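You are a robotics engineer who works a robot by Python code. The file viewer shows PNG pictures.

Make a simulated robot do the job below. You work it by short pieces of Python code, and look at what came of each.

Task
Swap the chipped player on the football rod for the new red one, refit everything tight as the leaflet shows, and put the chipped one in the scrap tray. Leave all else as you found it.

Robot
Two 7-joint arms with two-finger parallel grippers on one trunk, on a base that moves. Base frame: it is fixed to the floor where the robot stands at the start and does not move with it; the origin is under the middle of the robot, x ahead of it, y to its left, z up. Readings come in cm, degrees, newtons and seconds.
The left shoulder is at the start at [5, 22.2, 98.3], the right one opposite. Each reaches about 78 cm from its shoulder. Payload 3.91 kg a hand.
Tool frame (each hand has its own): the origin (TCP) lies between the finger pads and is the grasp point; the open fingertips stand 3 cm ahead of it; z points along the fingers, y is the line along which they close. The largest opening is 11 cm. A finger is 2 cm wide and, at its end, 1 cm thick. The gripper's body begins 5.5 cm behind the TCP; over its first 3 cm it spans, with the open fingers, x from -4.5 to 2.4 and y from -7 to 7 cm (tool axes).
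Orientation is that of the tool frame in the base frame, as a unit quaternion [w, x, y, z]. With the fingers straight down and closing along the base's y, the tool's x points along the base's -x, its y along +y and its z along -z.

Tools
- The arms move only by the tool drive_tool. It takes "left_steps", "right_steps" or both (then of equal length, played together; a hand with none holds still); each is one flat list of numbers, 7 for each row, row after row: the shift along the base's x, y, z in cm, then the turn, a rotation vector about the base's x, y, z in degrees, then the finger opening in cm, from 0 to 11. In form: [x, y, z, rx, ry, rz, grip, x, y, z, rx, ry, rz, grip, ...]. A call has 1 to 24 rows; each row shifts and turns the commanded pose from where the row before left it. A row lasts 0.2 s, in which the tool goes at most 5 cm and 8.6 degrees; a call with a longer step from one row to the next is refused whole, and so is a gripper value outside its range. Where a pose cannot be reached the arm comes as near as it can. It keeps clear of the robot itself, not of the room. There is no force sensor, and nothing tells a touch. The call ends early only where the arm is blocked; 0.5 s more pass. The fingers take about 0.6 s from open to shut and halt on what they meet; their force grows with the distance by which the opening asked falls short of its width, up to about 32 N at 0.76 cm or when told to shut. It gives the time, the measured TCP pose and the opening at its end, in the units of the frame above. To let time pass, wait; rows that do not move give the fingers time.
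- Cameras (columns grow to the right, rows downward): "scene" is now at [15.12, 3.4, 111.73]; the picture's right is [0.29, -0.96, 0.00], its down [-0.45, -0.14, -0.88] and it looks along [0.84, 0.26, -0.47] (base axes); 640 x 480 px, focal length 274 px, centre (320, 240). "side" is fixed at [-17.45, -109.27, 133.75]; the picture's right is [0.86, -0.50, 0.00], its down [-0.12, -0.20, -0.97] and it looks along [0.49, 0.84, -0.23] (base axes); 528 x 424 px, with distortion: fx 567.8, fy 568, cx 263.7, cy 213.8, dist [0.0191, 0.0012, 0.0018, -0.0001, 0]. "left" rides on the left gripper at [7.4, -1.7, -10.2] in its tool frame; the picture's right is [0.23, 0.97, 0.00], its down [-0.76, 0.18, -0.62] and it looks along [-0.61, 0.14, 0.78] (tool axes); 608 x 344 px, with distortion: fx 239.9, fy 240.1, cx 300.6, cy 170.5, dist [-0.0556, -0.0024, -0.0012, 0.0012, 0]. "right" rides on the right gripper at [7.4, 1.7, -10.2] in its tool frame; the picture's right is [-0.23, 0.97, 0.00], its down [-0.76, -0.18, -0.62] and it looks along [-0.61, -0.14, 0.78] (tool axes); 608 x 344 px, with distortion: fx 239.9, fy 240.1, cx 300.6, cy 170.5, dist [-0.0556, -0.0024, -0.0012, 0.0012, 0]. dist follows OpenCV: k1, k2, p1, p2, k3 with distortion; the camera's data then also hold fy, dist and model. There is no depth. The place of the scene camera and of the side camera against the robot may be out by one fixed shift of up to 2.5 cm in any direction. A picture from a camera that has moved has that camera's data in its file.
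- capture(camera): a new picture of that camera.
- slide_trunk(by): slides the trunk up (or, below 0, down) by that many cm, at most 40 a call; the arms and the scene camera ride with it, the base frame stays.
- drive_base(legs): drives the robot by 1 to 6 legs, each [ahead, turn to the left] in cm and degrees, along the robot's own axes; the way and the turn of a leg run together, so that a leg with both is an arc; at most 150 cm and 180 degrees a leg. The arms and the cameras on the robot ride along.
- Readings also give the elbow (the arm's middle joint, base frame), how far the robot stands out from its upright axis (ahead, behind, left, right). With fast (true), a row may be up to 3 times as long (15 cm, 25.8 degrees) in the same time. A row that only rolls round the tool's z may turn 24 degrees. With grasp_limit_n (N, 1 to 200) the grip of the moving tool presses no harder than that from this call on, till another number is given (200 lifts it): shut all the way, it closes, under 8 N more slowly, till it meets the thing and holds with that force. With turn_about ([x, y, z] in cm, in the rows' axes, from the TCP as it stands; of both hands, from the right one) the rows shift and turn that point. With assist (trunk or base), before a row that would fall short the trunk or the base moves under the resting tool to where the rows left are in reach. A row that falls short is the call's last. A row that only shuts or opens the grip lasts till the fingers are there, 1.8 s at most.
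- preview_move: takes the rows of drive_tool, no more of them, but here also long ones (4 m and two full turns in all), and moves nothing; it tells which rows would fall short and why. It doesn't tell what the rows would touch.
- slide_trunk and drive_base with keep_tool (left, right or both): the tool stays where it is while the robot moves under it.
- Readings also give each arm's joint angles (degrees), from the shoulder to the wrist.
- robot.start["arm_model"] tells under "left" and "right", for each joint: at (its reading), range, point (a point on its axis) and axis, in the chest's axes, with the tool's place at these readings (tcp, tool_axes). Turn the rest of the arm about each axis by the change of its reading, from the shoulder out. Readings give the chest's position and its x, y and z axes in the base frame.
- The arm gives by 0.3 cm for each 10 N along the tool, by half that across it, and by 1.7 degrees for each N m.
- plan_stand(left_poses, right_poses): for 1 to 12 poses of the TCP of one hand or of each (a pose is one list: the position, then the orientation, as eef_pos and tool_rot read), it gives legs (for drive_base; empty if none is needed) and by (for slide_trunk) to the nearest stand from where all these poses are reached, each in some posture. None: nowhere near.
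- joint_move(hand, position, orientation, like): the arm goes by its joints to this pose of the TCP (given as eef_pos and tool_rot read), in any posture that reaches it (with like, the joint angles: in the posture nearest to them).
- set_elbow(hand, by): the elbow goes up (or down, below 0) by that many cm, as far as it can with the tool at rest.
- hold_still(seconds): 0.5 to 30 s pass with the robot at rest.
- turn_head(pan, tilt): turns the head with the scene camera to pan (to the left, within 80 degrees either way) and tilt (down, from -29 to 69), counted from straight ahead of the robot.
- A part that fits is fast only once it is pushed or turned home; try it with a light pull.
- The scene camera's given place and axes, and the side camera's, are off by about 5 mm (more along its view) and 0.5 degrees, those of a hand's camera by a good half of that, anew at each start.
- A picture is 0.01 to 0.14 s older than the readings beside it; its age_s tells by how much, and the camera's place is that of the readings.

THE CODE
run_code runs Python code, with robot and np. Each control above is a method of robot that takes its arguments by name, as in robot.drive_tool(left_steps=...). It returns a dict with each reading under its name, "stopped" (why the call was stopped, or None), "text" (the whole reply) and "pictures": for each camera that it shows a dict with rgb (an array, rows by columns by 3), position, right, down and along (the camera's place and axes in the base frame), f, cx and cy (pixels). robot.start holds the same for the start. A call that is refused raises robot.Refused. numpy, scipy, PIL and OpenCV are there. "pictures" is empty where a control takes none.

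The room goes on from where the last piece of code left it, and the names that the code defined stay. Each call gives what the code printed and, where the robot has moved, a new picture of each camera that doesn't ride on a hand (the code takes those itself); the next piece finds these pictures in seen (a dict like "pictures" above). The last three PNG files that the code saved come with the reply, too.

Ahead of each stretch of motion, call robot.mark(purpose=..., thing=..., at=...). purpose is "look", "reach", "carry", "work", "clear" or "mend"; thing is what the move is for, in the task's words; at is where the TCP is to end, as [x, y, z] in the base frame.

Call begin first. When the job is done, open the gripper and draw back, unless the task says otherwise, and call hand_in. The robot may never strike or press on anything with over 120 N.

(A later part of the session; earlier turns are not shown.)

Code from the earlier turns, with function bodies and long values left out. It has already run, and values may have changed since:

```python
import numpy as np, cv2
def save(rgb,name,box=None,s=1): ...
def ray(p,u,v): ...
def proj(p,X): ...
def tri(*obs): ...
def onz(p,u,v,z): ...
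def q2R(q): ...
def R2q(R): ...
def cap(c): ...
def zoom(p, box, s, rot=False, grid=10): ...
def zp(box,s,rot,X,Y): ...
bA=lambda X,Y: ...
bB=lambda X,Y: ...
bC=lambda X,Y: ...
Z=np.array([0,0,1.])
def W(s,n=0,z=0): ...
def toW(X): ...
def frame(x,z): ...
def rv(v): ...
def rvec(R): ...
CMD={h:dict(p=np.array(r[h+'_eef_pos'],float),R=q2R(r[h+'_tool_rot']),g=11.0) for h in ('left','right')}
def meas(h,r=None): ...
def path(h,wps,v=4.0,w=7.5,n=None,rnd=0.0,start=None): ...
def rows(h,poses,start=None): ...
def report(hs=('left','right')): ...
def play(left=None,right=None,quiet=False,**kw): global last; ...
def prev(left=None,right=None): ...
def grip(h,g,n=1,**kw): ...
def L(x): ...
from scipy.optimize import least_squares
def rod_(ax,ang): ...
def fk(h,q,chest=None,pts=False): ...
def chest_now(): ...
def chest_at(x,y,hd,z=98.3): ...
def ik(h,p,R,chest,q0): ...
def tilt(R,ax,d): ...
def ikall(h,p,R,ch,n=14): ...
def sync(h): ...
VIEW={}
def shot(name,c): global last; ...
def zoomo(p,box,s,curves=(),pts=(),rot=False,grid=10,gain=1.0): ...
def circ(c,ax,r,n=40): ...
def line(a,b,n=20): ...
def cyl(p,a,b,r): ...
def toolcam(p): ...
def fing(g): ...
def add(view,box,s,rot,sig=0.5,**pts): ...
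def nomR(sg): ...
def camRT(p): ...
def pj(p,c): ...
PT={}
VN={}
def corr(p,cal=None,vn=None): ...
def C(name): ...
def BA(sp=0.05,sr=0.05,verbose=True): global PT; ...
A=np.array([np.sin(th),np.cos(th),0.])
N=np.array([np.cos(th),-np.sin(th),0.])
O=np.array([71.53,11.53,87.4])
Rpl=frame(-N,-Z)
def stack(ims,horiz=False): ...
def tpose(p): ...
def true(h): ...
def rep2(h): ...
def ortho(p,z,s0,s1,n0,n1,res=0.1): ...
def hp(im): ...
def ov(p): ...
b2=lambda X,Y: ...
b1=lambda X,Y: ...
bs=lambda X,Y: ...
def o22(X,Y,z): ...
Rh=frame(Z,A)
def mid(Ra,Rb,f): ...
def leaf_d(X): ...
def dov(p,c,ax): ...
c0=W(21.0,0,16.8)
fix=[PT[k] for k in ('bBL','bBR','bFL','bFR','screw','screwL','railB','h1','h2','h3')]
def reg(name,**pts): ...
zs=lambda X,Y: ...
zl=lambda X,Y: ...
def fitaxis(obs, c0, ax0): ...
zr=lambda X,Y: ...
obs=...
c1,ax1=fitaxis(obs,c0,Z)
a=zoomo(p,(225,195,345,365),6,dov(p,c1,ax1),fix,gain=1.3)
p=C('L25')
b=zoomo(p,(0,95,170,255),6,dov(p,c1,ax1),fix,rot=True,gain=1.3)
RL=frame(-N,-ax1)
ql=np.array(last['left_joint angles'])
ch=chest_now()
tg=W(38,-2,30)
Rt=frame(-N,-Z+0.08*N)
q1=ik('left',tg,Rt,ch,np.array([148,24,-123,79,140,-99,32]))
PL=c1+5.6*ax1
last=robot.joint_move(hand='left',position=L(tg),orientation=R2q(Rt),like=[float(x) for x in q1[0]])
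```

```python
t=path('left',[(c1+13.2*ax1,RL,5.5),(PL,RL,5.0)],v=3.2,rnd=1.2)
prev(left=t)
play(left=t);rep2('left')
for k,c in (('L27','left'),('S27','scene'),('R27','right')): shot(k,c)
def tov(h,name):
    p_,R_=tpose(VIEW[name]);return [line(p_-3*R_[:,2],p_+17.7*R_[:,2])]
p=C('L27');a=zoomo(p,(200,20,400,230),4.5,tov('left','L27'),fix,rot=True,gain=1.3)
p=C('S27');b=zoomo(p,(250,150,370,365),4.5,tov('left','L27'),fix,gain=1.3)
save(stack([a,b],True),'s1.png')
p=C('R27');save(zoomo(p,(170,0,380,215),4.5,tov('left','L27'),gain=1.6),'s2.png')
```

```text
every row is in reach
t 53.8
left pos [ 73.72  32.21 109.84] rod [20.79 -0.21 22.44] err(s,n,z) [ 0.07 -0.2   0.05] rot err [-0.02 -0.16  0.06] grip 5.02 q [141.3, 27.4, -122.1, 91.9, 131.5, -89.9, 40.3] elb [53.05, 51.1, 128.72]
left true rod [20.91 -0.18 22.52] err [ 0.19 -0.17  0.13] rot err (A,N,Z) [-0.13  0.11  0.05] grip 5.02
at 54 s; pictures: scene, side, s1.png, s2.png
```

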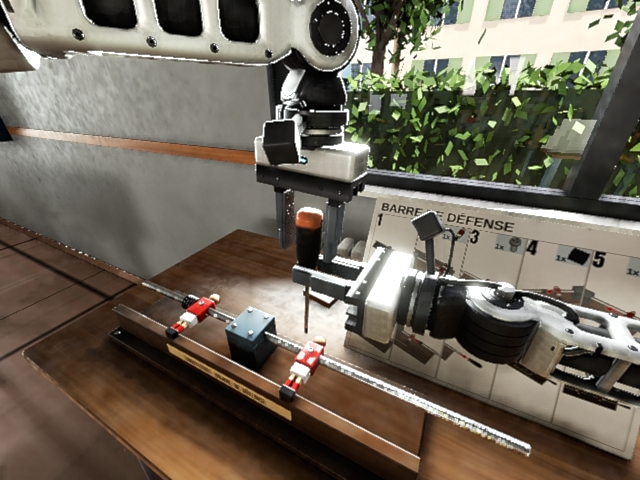

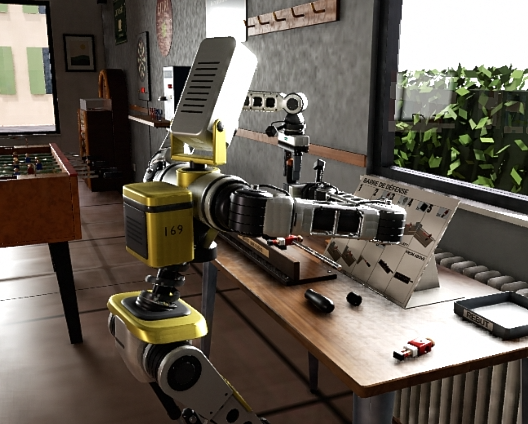

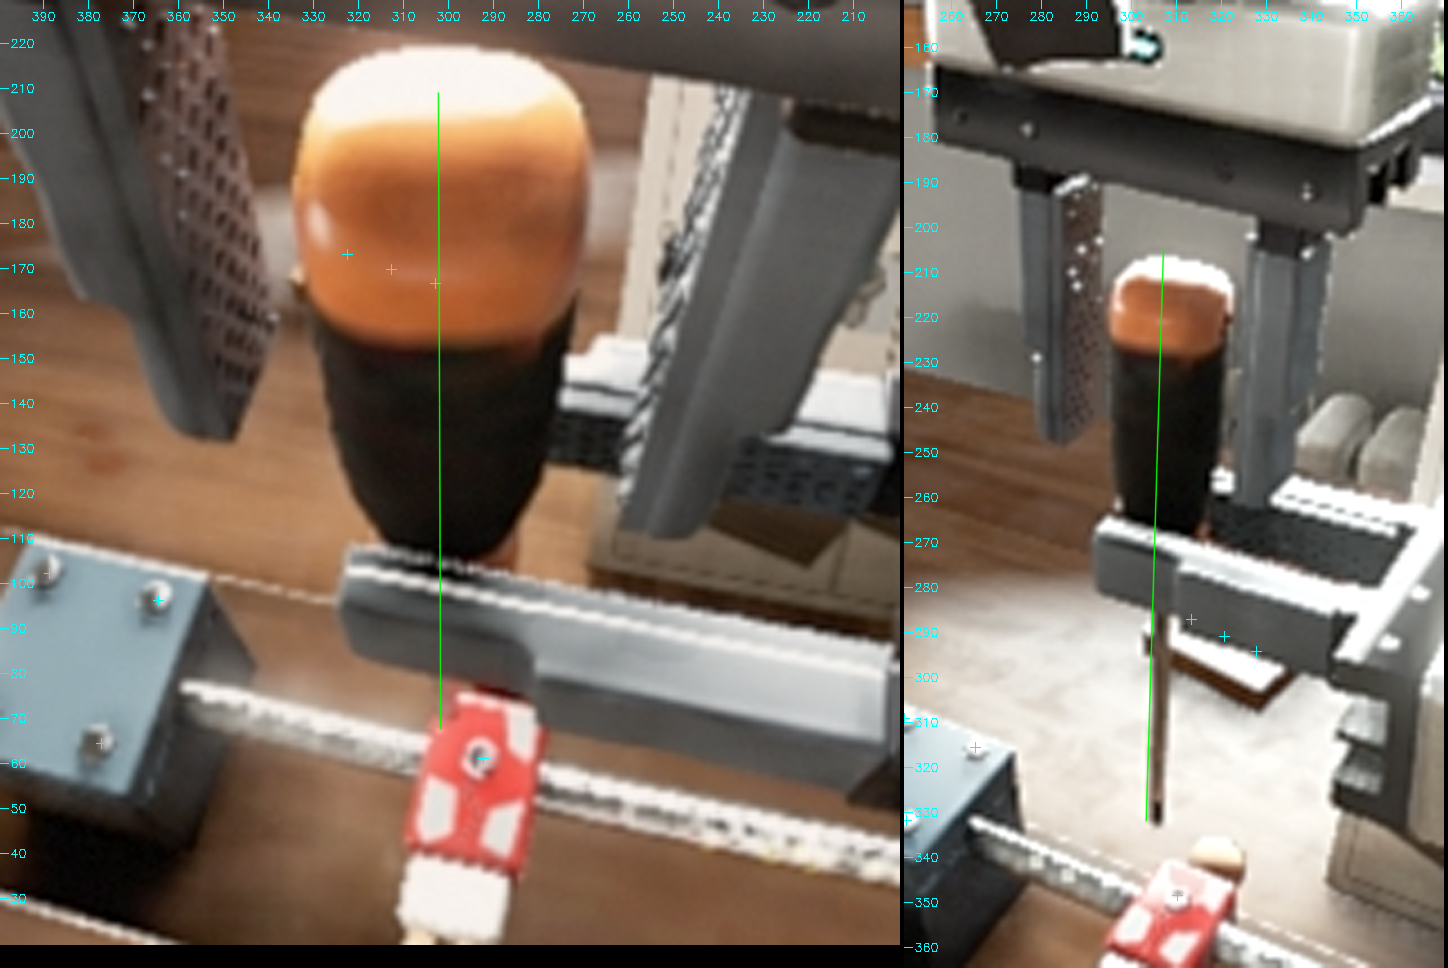

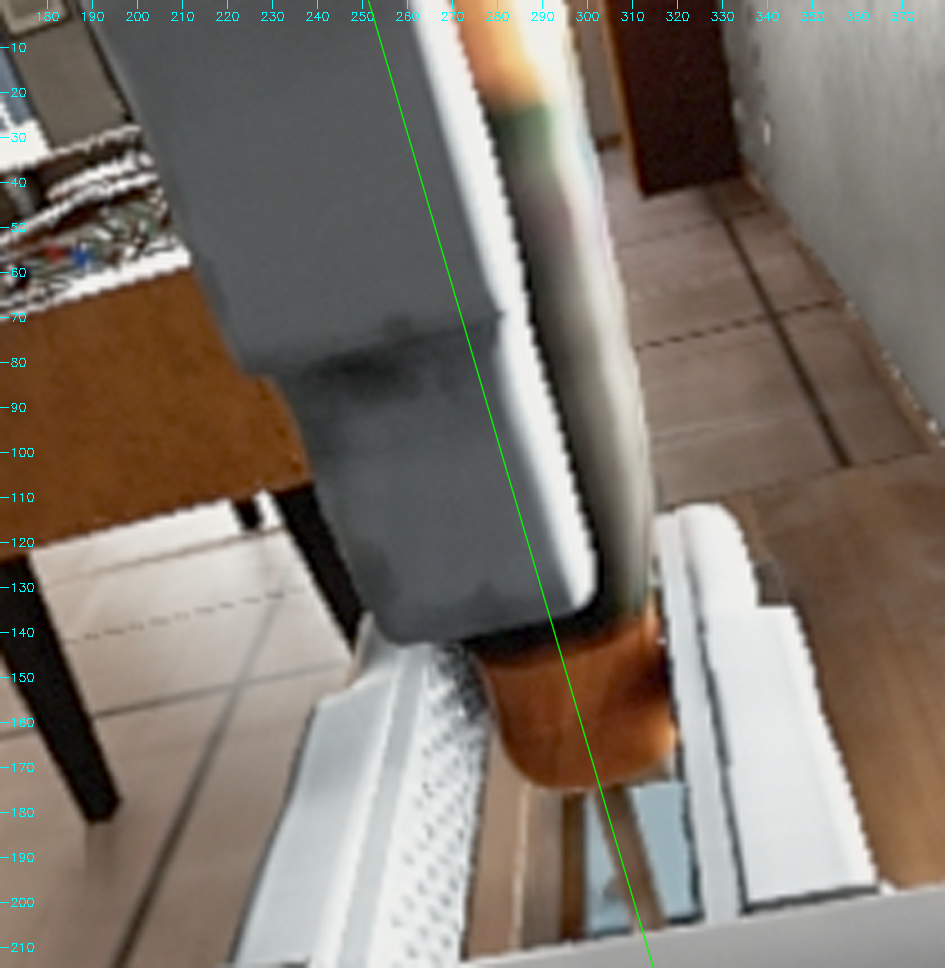

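```python
CMD['left']['p']=CMD['left']['p']+0.12*A-0.15*N+0.08*Z
play(left=[(PL,RL,4.4),(PL,RL,4.0)],quiet=True)
grip('left',0);report(['right'])
for k,c in (('L28','left'),('S28','scene'),('R28','right')): shot(k,c)
p=C('L28');a=zoomo(p,(200,20,400,230),4.5,tov('left','L28'),fix,rot=True,gain=1.3)
p=C('S28');b=zoomo(p,(250,150,370,365),4.5,tov('left','L28'),fix,gain=1.3)
save(stack([a,b],True),'s1.png')
```

```text
t 54.9
left pos [ 74.05  31.99 109.67] rod [20.61  0.14 22.27] err(s,n,z) [-0.11  0.15 -0.12] rot err [ 0.22 -0.06  0.06] grip 2.87 q [141.0, 27.1, -122.0, 91.4, 131.5, -90.0, 40.2] elb [53.27, 50.74, 129.01]
right pos [ 73.74  30.51 104.27] rod [1.911e+01 1.000e-02 1.687e+01] err(s,n,z) [-0.09  0.01  0.07] rot err [-0.05  0.17 -0.2 ] grip 2.65 q [82.1, 27.2, -88.7, 107.6, -7.8, -0.4, -89.4] elb [66.66, -16.8, 104.49]
at 55 s; pictures: scene, side, s1.png
```

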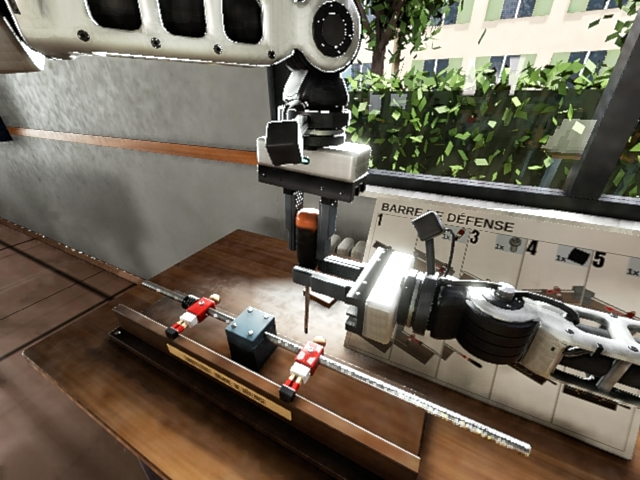

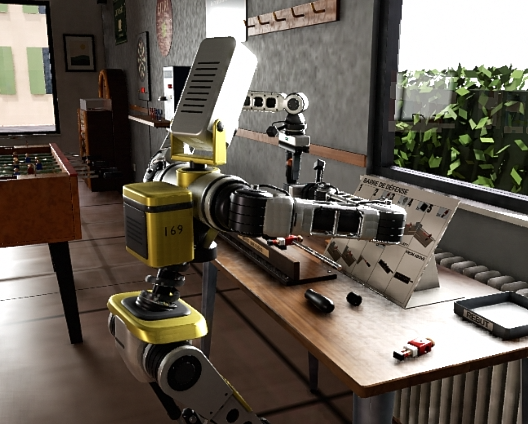

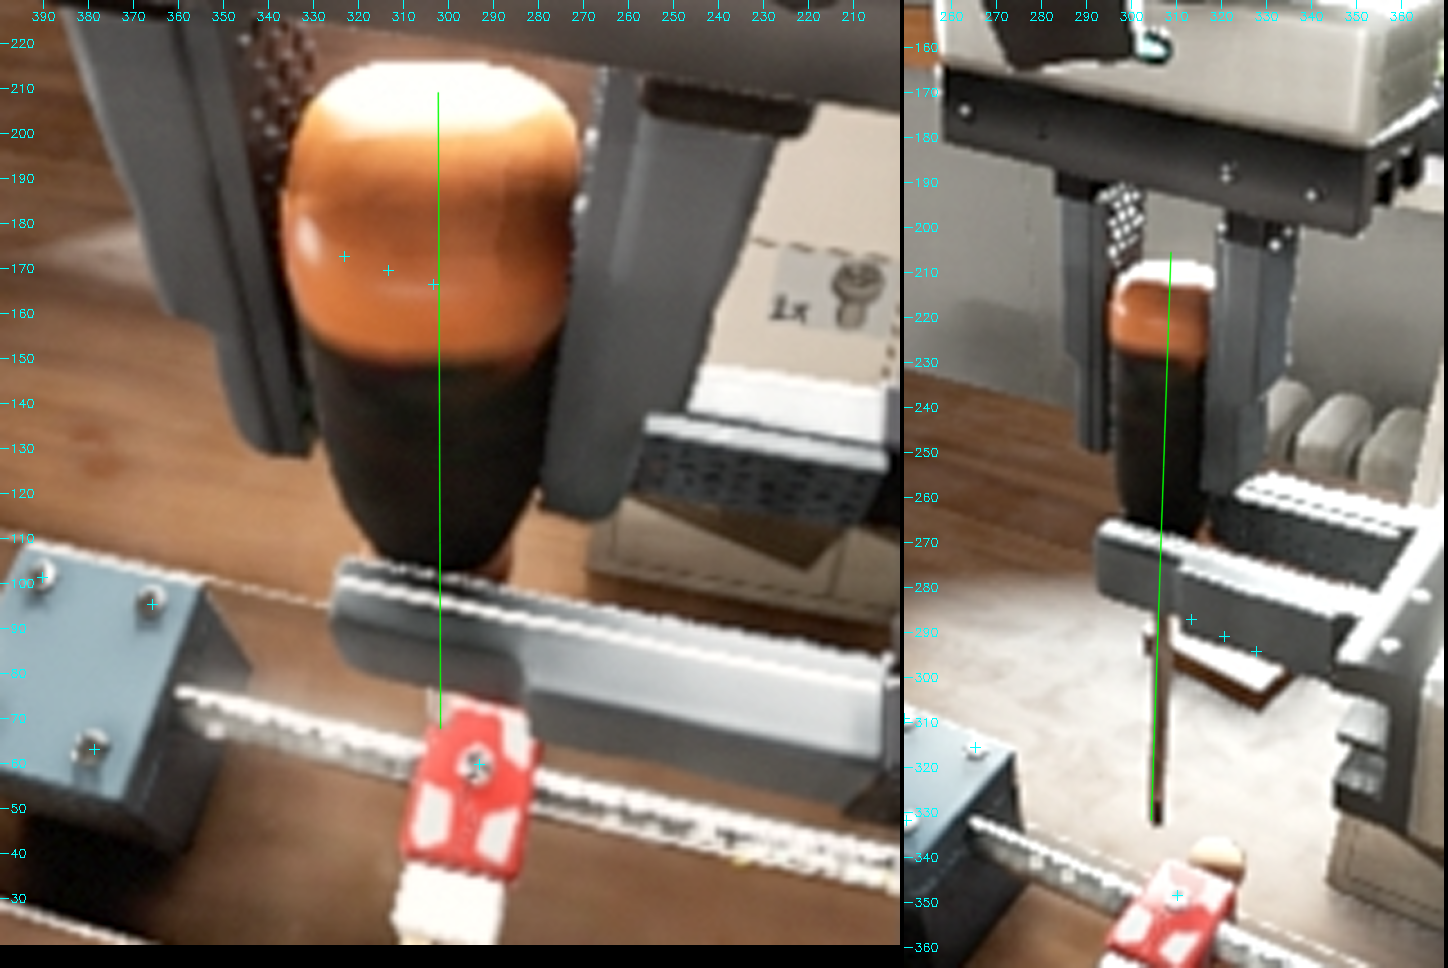

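```python
Robs=frame(Z,A*np.cos(np.radians(12))-Z*np.sin(np.radians(12)));Pobs=W(17,0,5.8)
robot.mark(purpose="clear",thing="screwdriver (right hand lets go)",at=L(Pobs))
grip('right',6,quiet=True)
tr=path('right',[(W(16,0,14),Rh,9),(Pobs,Robs,10)],v=2.5,rnd=1.5)
tl=[(CMD['left']['p'],CMD['left']['R'],0)]*2+path('left',[(W(21.1,0,21.2),Rpl,0)],n=len(tr)-2)
prev(left=tl,right=tr)
play(left=tl,right=tr)
for k,c in (('L29','left'),('S29','scene'),('R29','right')): shot(k,c)
p=C('L29');a=zoomo(p,(250,20,350,130),8,tov('left','L29'),fix,rot=True,gain=1.1)
p=C('S29');b=zoomo(p,(270,290,350,380),9,tov('left','L29'),fix,gain=1.1)
save(stack([a,b],True),'s1.png')
p=C('R29');save(zoomo(p,(150,0,450,215),5,tov('left','L29'),fix,gain=1.2),'s2.png')
```

```text
every row is in reach
t 57.9
left pos [ 74.05  32.37 108.59] rod [20.99  0.1  21.19] err(s,n,z) [-0.11  0.1  -0.01] rot err [ 0.22 -0.13  0.08] grip 2.87 q [140.6, 29.7, -123.0, 93.7, 131.8, -86.2, 39.6] elb [53.02, 52.14, 128.23]
right pos [73.42 28.36 93.19] rod [16.94 -0.06  5.79] err(s,n,z) [-0.06 -0.06 -0.01] rot err [ 0.11  0.01 -0.35] grip 9.97 q [80.6, 29.1, -100.7, 106.8, -12.0, -0.1, -90.5] elb [65.95, -17.67, 103.57]
at 58 s; pictures: scene, side, s1.png, s2.png
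```

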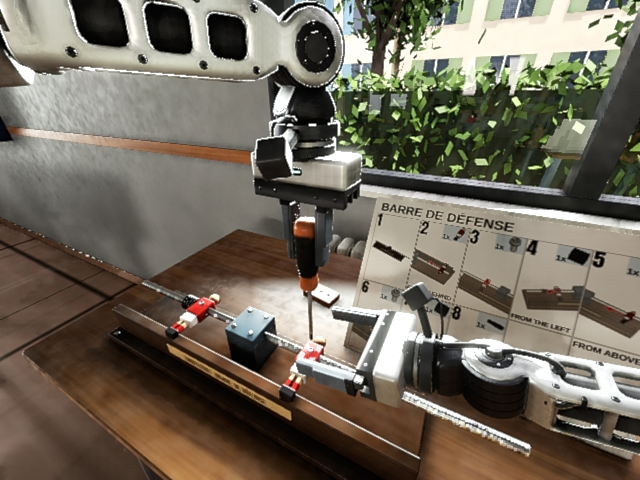

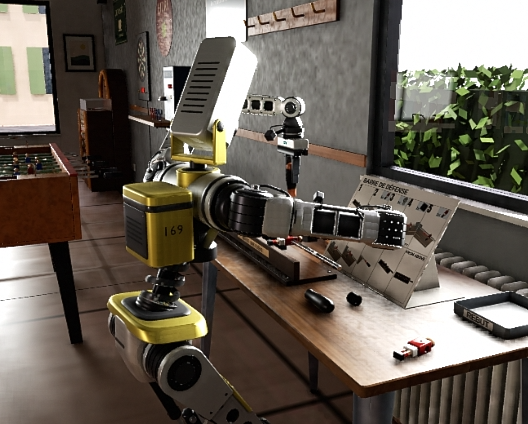

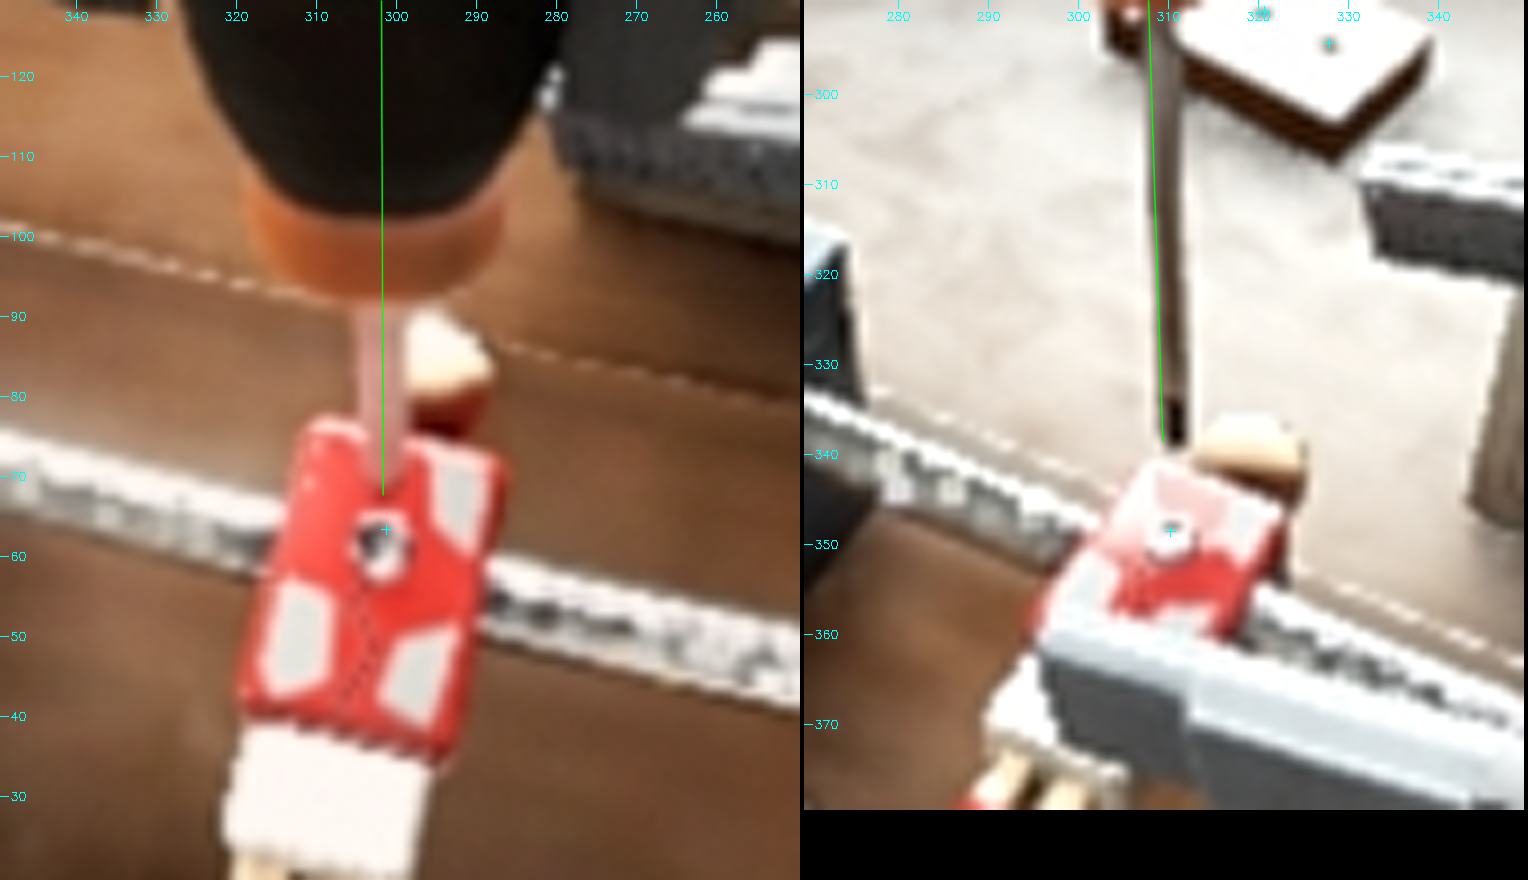

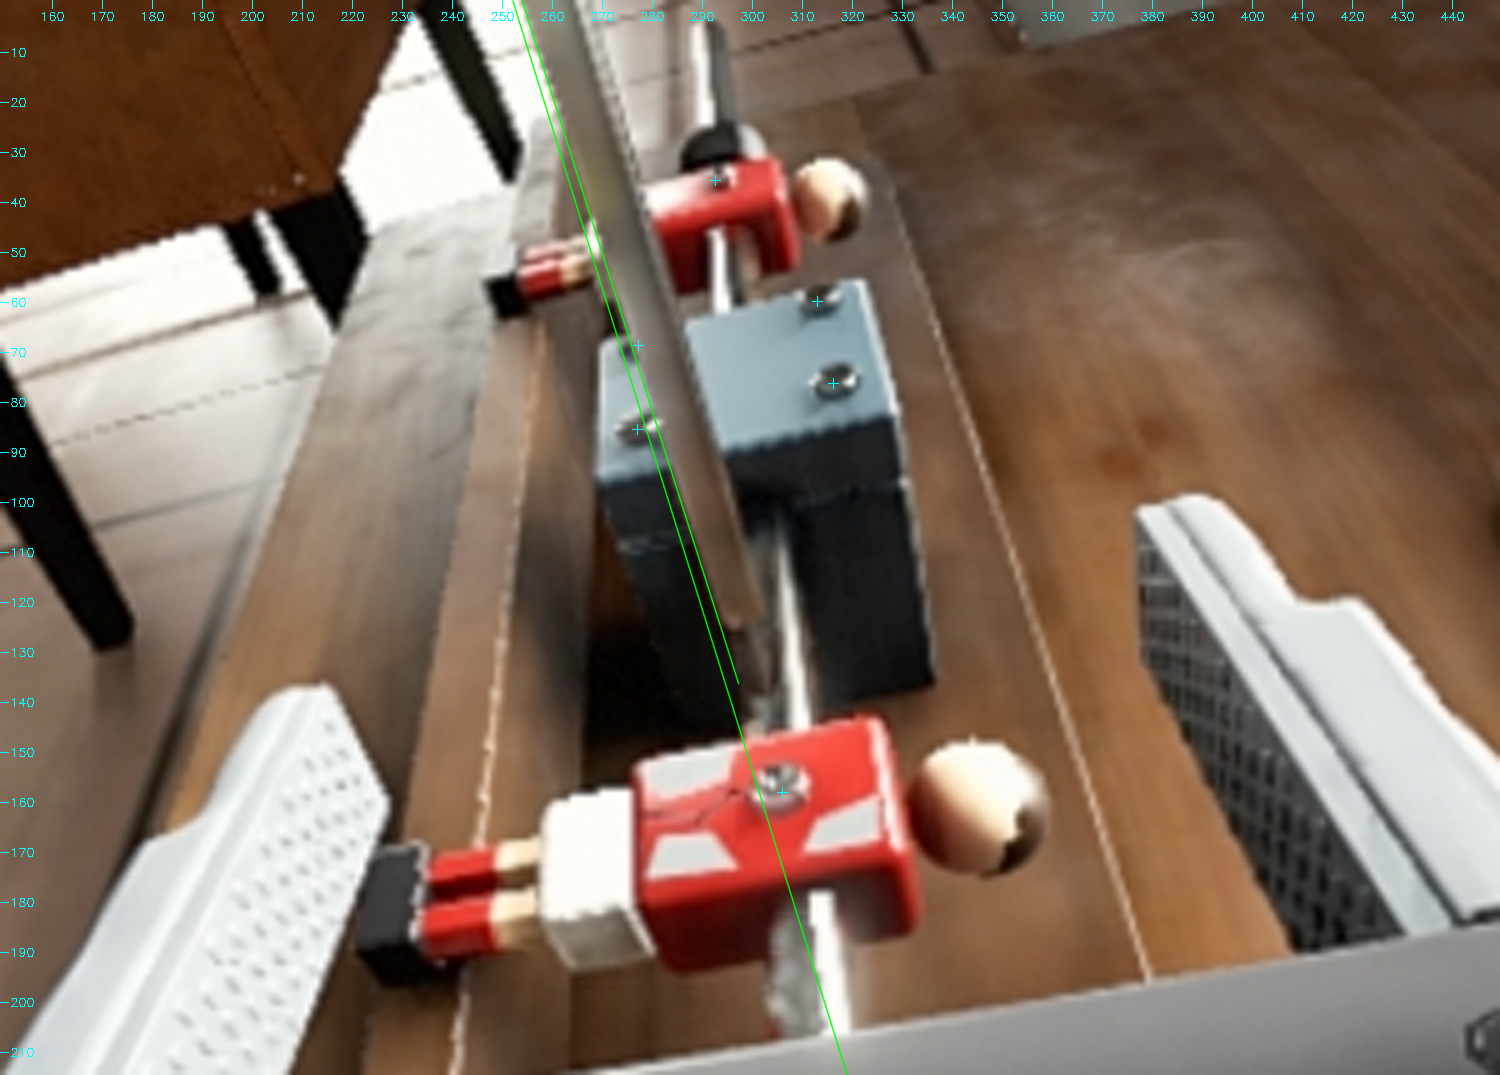

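```python
def shotN(name,c,n=4):
    ims=[cap(c)['rgb'].astype(np.float32) for _ in range(n-1)];p=shot(name,c);p['rgb']=(np.mean(ims+[p['rgb'].astype(np.float32)],0)+.5).astype(np.uint8);return p
shotN('R29','right');shotN('L29','left')
a=zoom(dict(rgb=(255*(VIEW['R29']['rgb']/255.)**(1/1.5)).astype(np.uint8)),(270,110,340,180),14)
save(a,'s1.png')
save(stack([zoom(VIEW['R15'],(220,70,320,140),8),zoom(VIEW['R14'],(235,40,325,105),8)],True),'s2.png')
save(stack([zoom(VIEW['R17'],(190,0,310,70),7),zoom(VIEW['L29'],(280,30,325,85),14,True)],True),'s3.png')
```

```text
at 58 s; pictures: s1.png, s2.png, s3.png
```

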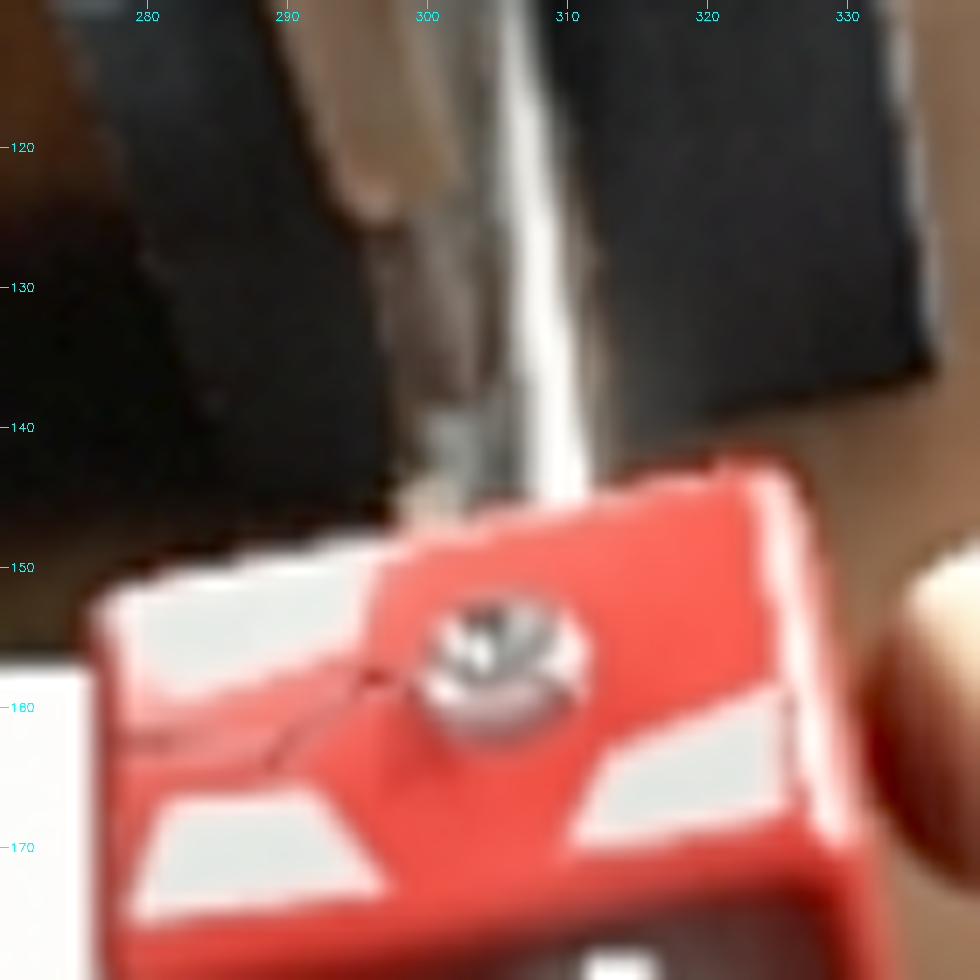

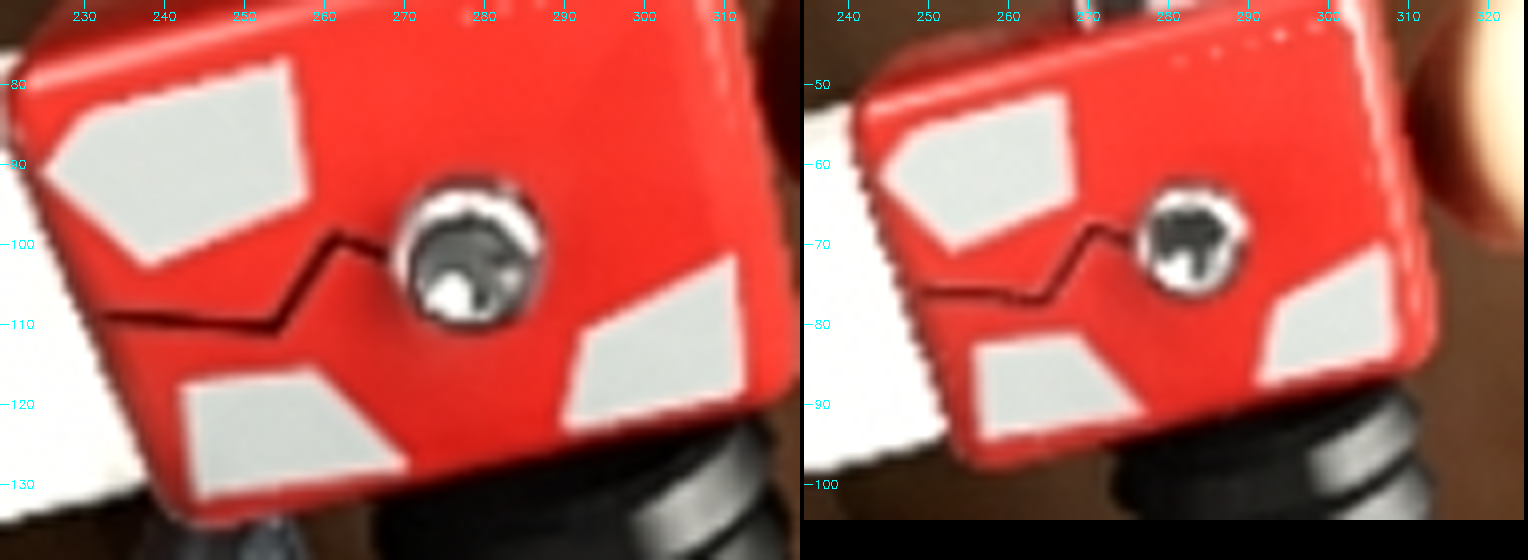

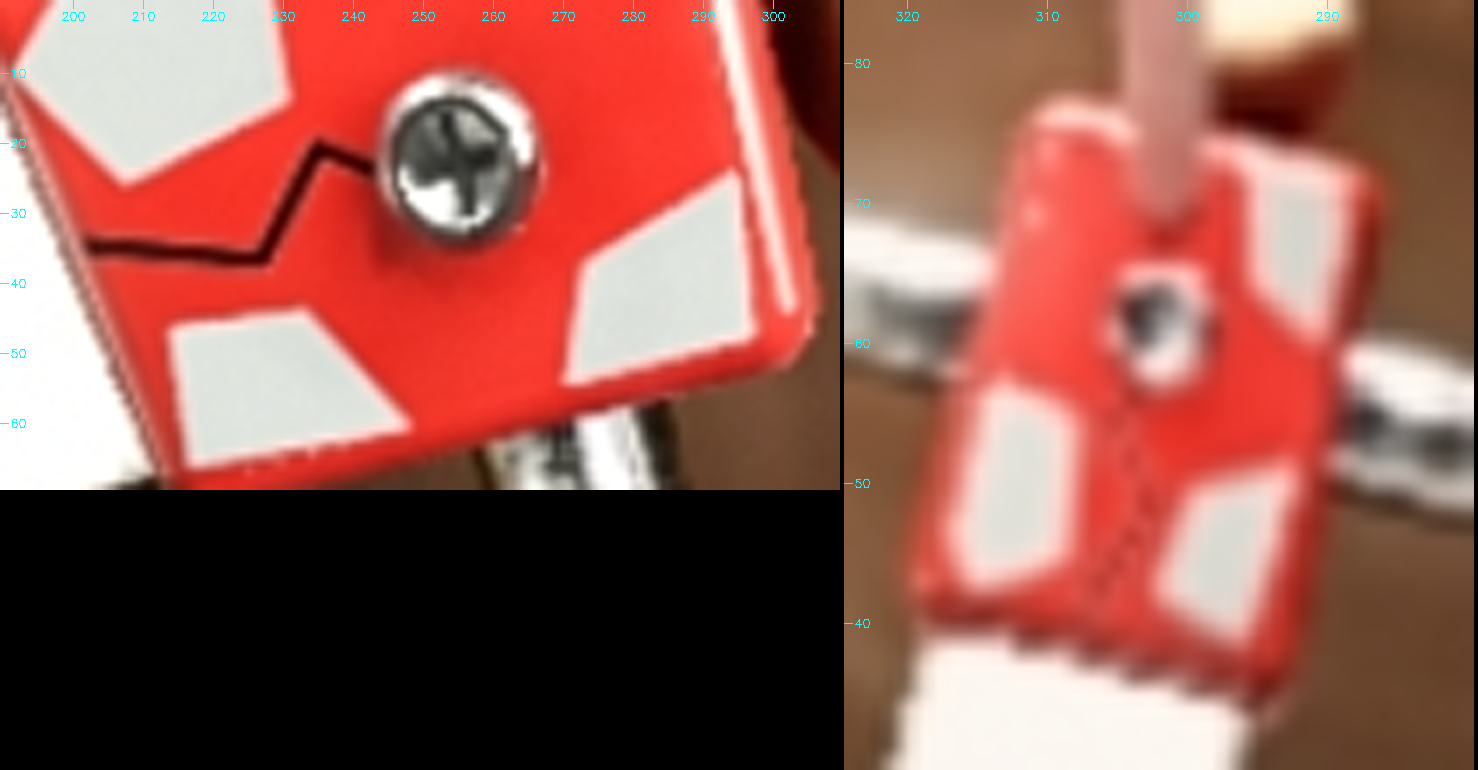

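```python
def off(d,dx=0,dy=0): return {k:(v[0]-dx,v[1]-dy) for k,v in d.items()}
add('R29',(270,110,340,180),14,False,0.5,k1=(385,547),k2=(365,645),k3=(175,697),k4=(167,795),k5=(318,792),k6=(390,888),k7=(133,922),k8=(570,850),k9=(607,752),k10=(782,686),k11=(790,812),c1=(368,678),c2=(272,768),head=(499,648))
add('R29',(150,0,450,215),5,False,0.6,bBL=(817,297),bBR=(834,380),bFR=(637,427),cBL=(864,281),cBR=(893,412),cFR=(597,478),cFL=(601,343),screwL=(720,176))
add('R15',(220,70,320,140),8,False,0.5,k1=(288,60),k2=(309,199),k3=(148,267),k4=(181,385),k5=(314,370),k6=(409,468),k7=(195,499),k8=(562,432),k9=(582,332),k10=(734,254),k11=(746,392),c1=(336,238),c2=(275,328),head=(470,272))
add('R14',(235,40,325,105),8,False,0.5,**off(dict(k1=(1063,93),k2=(1075,199),k3=(954,253),k4=(973,347),k5=(1079,335),k6=(1146,412),k7=(982,441),k8=(1257,384),k9=(1275,302),k10=(1383,243),k11=(1398,353),c1=(1095,231),c2=(1047,300),head=(1190,243)),804))
add('R17',(190,0,310,70),7,False,0.5,k2=(292,101),k3=(126,185),k4=(168,327),k5=(307,310),k6=(412,429),k7=(188,468),k8=(565,384),k9=(583,265),k10=(738,170),k11=(756,336),c1=(320,149),c2=(263,259),head=(459,163))
add('L29',(280,30,325,85),14,True,0.6,**off(dict(k1=(992,379),k2=(1082,413),k3=(1070,560),k4=(1155,598),k5=(1190,492),k6=(1297,468),k7=(1247,645),k8=(1322,340),k9=(1252,290),k10=(1247,170),k11=(1350,188),head=(1160,318)),844))
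add('L27',(200,20,400,230),4.5,True,0.6,bBL=(46,572),bBR=(154,599),bFR=(97,743),cBR=(207,577),cBL=(31,541),cFR=(134,798),head=(479,756))
add('S25',(225,195,345,365),6,False,0.6,bBL=(149,689),bBR=(246,727),bFL=(54,780),bFR=(150,824),screw=(513,922))
BA(sp=0.08,sr=0.1)
for k in ('head','screw','screwL','mouth','bFR','bBR','k1','k2','k6','k7','k8','k10','k11','c1'): print(k,toW(PT[k]))
tR=(C('R29'),)+zp((270,110,340,180),14,False,452,402);tL=(C('L29'),)+zp((280,30,325,85),14,True,1164-844,228)
X,e=tri(tR,tL);print('tip',toW(X),e)
```

```text
L1 rms 0.55 [ 0.05 -0.06  0.01  0.   -0.01 -0.01] []
L2 rms 0.38 [-0.03 -0.01 -0.05 -0.03  0.04  0.03] []
L27 rms 0.82 [-0.03 -0.04  0.   -0.03  0.03 -0.01] [('cFR', array([2.1, 0.8]))]
L29 rms 0.43 [ 0.12 -0.07  0.01 -0.05 -0.09 -0.02] []
R1 rms 0.4 [-0.07  0.01  0.02  0.01  0.06 -0.  ] []
R14 rms 0.38 [ 0.03  0.04 -0.    0.02 -0.02 -0.02] []
R15 rms 0.35 [-0.02  0.09 -0.02  0.02  0.01 -0.01] []
R17 rms 0.28 [ 0.04  0.06 -0.01  0.02 -0.01  0.02] []
R2 rms 0.36 [ 0.01  0.03 -0.    0.04 -0.02 -0.02] []
R29 rms 0.57 [-0.09  0.    0.02 -0.    0.01  0.04] []
R3 rms 0.18 [ 0.   -0.04  0.   -0.02 -0.    0.01] []
S1 rms 0.36 [-0.01  0.01 -0.01  0.01  0.02  0.02] []
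S25 rms 0.33 [ 0.01 -0.    0.01  0.01 -0.01 -0.01] []
fingers [-0.6 -0.2  0.   0.5 -0.   0.8  0.6  1.1  1.2 -0.3  0.5  0.2 -0.7 -0.2
 -0.4 -0.8  0.2  0.3  0.  -1.   0.1 -0.5  0.8  1. ] [-0.02  0.07 -0.01]
left [-0.04 -0.12  0.53  0.05 -0.15 -0.2 ]
right [ 0.18  0.06  0.03 -0.01  0.48  0.14]
scene [-0.86 -2.18 -1.54  0.01 -0.37  0.3 ]
head [20.98 -0.04  1.65]
screw [ 2.107e+01 -1.000e-02  1.400e+00]
screwL [ 4.507e+01 -3.000e-02  1.450e+00]
mouth [-0.01 -0.02  0.18]
bFR [31.22 -2.16  2.19]
bBR [31.23  2.01  2.17]
k1 [22.25 -0.74  1.31]
k2 [21.48 -0.88  1.35]
k6 [19.67 -0.83  1.34]
k7 [19.78 -2.25  1.35]
k8 [19.69  0.17  1.36]
k10 [20.56  1.44  1.33]
k11 [19.68  1.35  1.35]
c1 [21.21 -0.81  1.34]
tip [21.01  0.14  3.49] [0.05, 0.05]
at 58 s; pictures: none, as the robot has not moved
```

```python
def Rz(a): return rv([0,0,a])@Rpl
def roll(h,a0,a1,p,step=22,g=0):
    n=max(1,int(np.ceil(abs(a1-a0)/step)))
    if n>=4:
        n+=1;w=np.ones(n);w[0]=w[-1]=0.5
    else: w=np.ones(n)
    return [(np.array(p,float),Rz(a0+(a1-a0)*f),g) for f in np.cumsum(w)/w.sum()]
robot.mark(purpose="reach",thing="screw of the chipped player (set the bit)",at=L(W(21.05,-0.15,19.0)))
p0=CMD['left']['p']
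t=roll('left',0,-180,p0)
p1=W(21.07,-0.18,20.0)
t+=[(p0+(p1-p0)*f,Rz(-180),0) for f in (0.5,1)]
prev(left=t)
play(left=t)
for k,c in (('L30','left'),('S30','scene'),('R30','right')): shotN(k,c)
def gam(p,g=1.4): return dict(p,rgb=(255*(p['rgb']/255.)**(1/g)).astype(np.uint8))
HD=PT['head']
def look(k,rbox=(280,120,330,175)):
    p=C('R'+k);a=zoomo(p,rbox,14,[line(HD+.1*Z,HD+4*Z)],[HD],gain=1.3)
    b=zoom(VIEW['L'+k],(278,40,326,95),14,True)
    save(stack([a,b],True),'s1.png')
look('30')
```

```text
every row is in reach
t 60.6
left pos [ 73.77  32.5  107.29] rod [21.09 -0.19 19.89] err(s,n,z) [ 0.02 -0.01 -0.11] rot err [ 0.13  0.22 -0.03] grip 2.87 q [119.0, 36.4, -94.4, 95.6, 114.7, -100.6, -129.4] elb [57.23, 55.17, 120.36]
at 61 s; pictures: scene, side, s1.png
```

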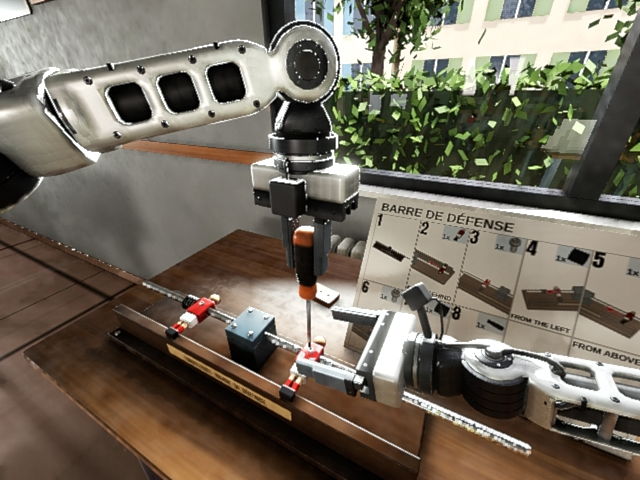

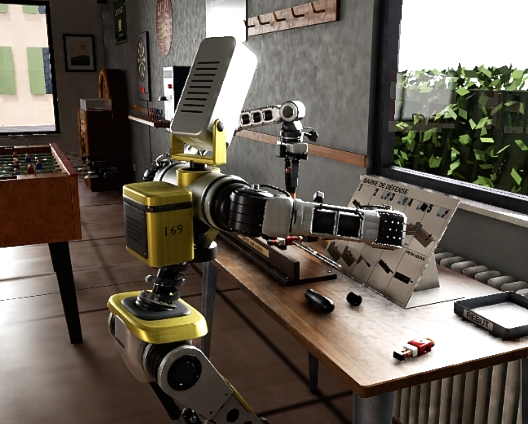

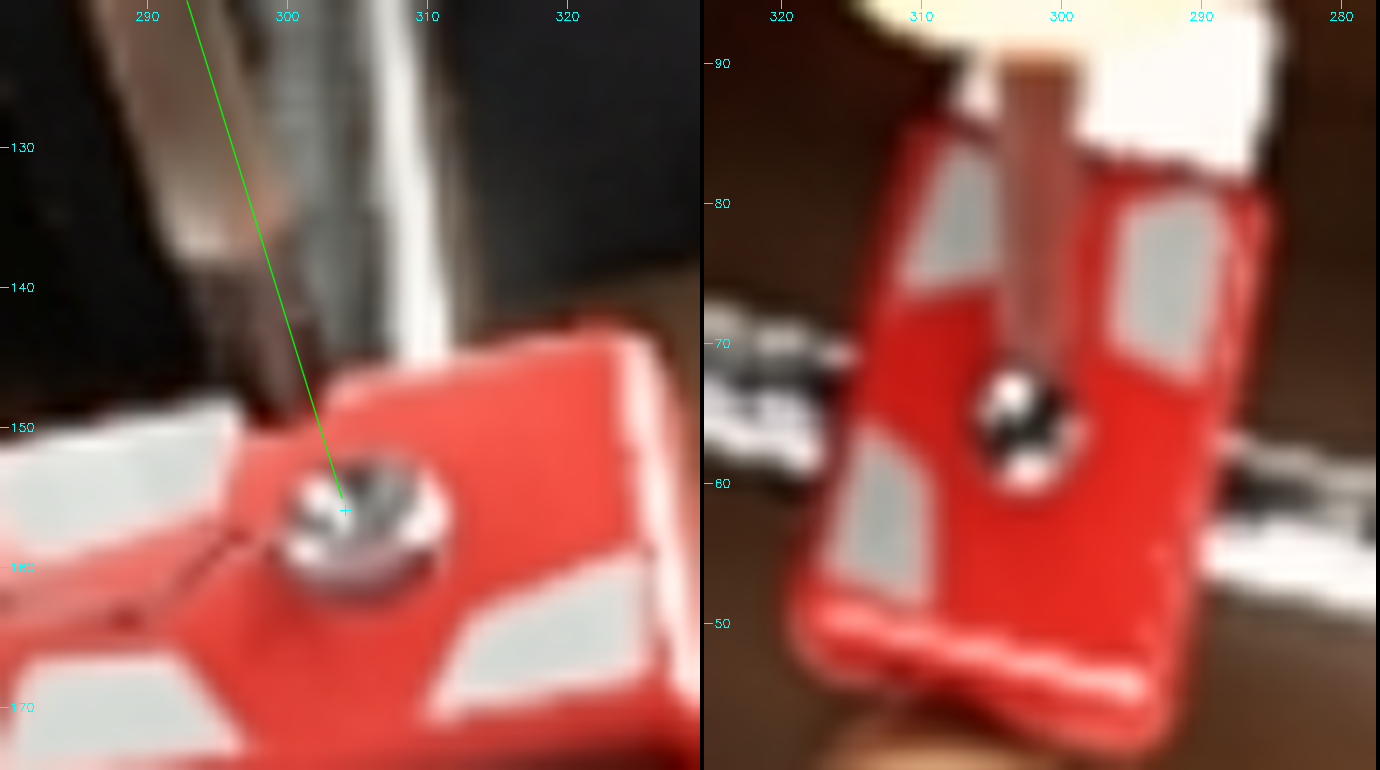

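```python
RREF=C('R29')
def RC(k): return dict(RREF,rgb=VIEW['R'+k]['rgb'])
def ons(p,u,v,s):
    o,d=ray(p,u,v);t=(s-(o-O)@A)/(d@A);return toW(o+t*d)
print('tip',ons(RREF,299.8,149.7,21.03),'shoulder',ons(RREF,295.8,137.5,21.03))
tipT=np.array([-0.13,0,17.7]);bias=0.07*A-0.01*N
def tcp(a,z,ds=0,dn=0): return W(20.98+ds,-0.04+dn,z)+bias-Rz(a)@tipT
def look(k,rbox=(280,120,330,175),name='s1.png'):
    p=RC(k);a=zoomo(p,rbox,14,[line(HD+.1*Z,HD+4*Z)],[HD],gain=1.3)
    b=zoom(VIEW['L'+k],(278,40,326,95),14,True)
    save(stack([a,b],True),name)
def both(k,n=3): shotN('R'+k,'right',n);shotN('L'+k,'left',n)
play(left=[(tcp(-180,z),Rz(-180),0) for z in (2.2,2.0,1.8)]);both('31');look('31')
```

```text
tip [21.03 -0.31  2.33] shoulder [21.03 -0.31  3.61]
t 61.5
left pos [ 74.08  32.4  106.85] rod [21.02  0.13 19.45] err(s,n,z) [-0.03  0.05 -0.05] rot err [0.13 0.22 0.08] grip 2.87 q [119.6, 36.0, -96.3, 95.3, 115.0, -99.2, -130.0] elb [57.28, 54.85, 120.41]
at 62 s; pictures: scene, side, s1.png
```

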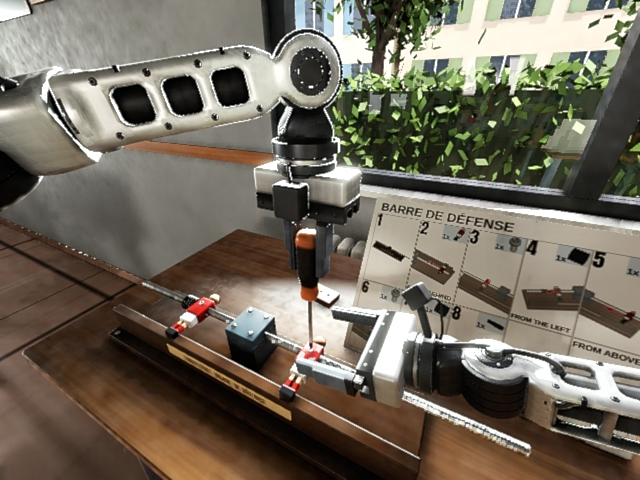

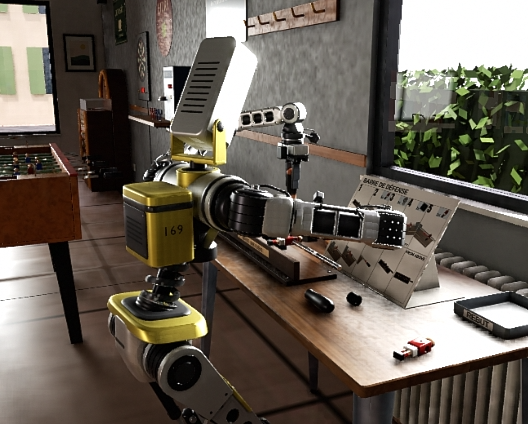

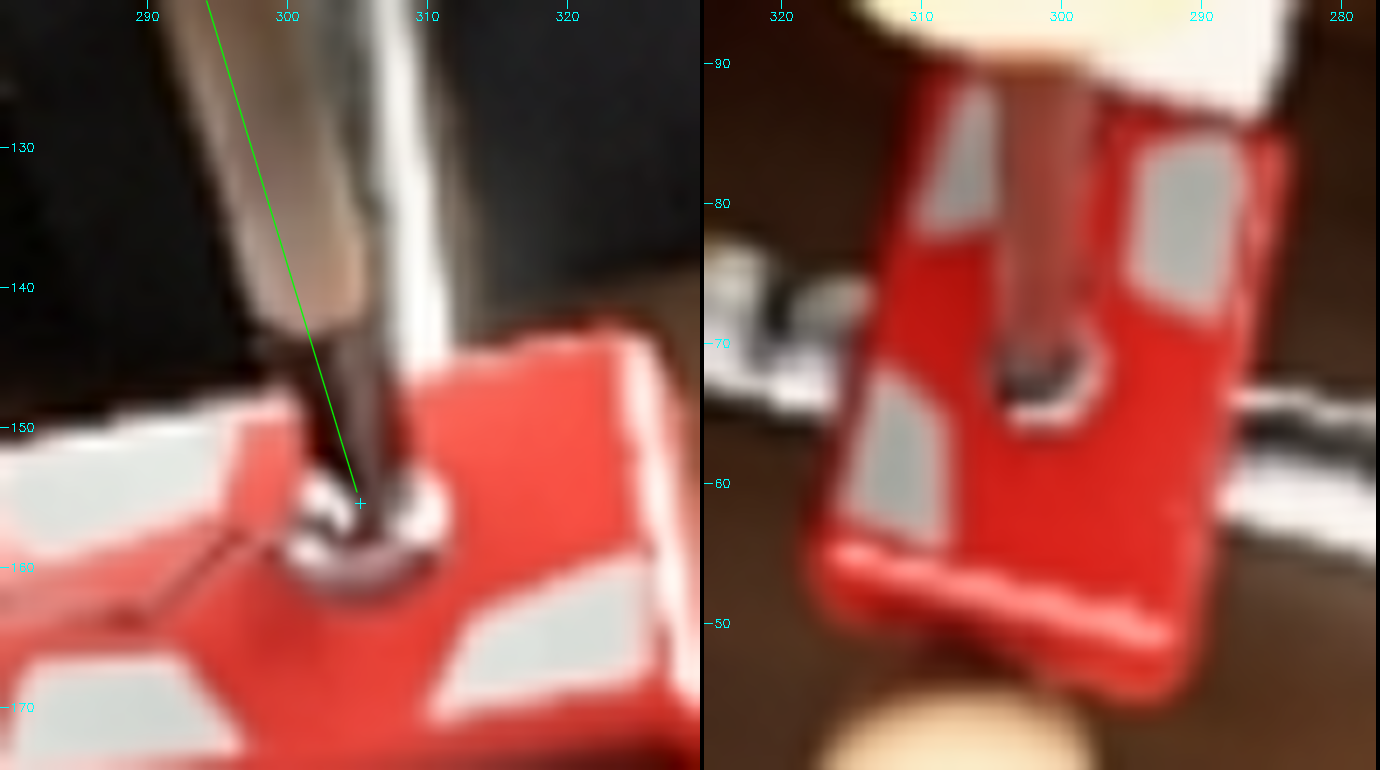

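```python
bias=0.12*A-0.05*N
play(left=[(tcp(-180,z),Rz(-180),0) for z in (1.7,1.45,1.2)]);both('32');look('32')
def shoulder(k):
    # row where the bright shaft ends along the shaft's centre line in the right picture
    im=VIEW['R'+k]['rgb'].astype(np.float32)
    zs_=np.arange(2.2,6,0.02);uv=proj(RREF,[HD+(z-1.65)*Z-0.08*N for z in zs_]).astype(np.float32)
    v=cv2.remap(im,uv[:,:1].copy(),uv[:,1:].copy(),cv2.INTER_LINEAR)[:,0].mean(1)
    return zs_,v
for k in ('31','32'):
    zs_,v=shoulder(k);print(k,[(round(a,1),int(b)) for a,b in zip(zs_[::5],v[::5])][:16])
```

```text
t 62.3
left pos [ 74.13  32.33 106.64] rod [20.96  0.18 19.24] err(s,n,z) [-0.14  0.14  0.34] rot err [0.13 0.34 0.2 ] grip 2.87 q [119.2, 36.1, -96.2, 95.5, 114.8, -99.1, -129.9] elb [57.23, 54.69, 120.3]
31 [(np.float64(2.2), 15), (np.float64(2.3), 17), (np.float64(2.4), 20), (np.float64(2.5), 20), (np.float64(2.6), 22), (np.float64(2.7), 18), (np.float64(2.8), 17), (np.float64(2.9), 32), (np.float64(3.0), 70), (np.float64(3.1), 107), (np.float64(3.2), 126), (np.float64(3.3), 131), (np.float64(3.4), 131), (np.float64(3.5), 127), (np.float64(3.6), 122), (np.float64(3.7), 120)]
32 [(np.float64(2.2), 14), (np.float64(2.3), 13), (np.float64(2.4), 12), (np.float64(2.5), 12), (np.float64(2.6), 20), (np.float64(2.7), 50), (np.float64(2.8), 97), (np.float64(2.9), 116), (np.float64(3.0), 117), (np.float64(3.1), 118), (np.float64(3.2), 119), (np.float64(3.3), 119), (np.float64(3.4), 118), (np.float64(3.5), 117), (np.float64(3.6), 116), (np.float64(3.7), 110)]
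at 62 s; pictures: scene, side, s1.png
```

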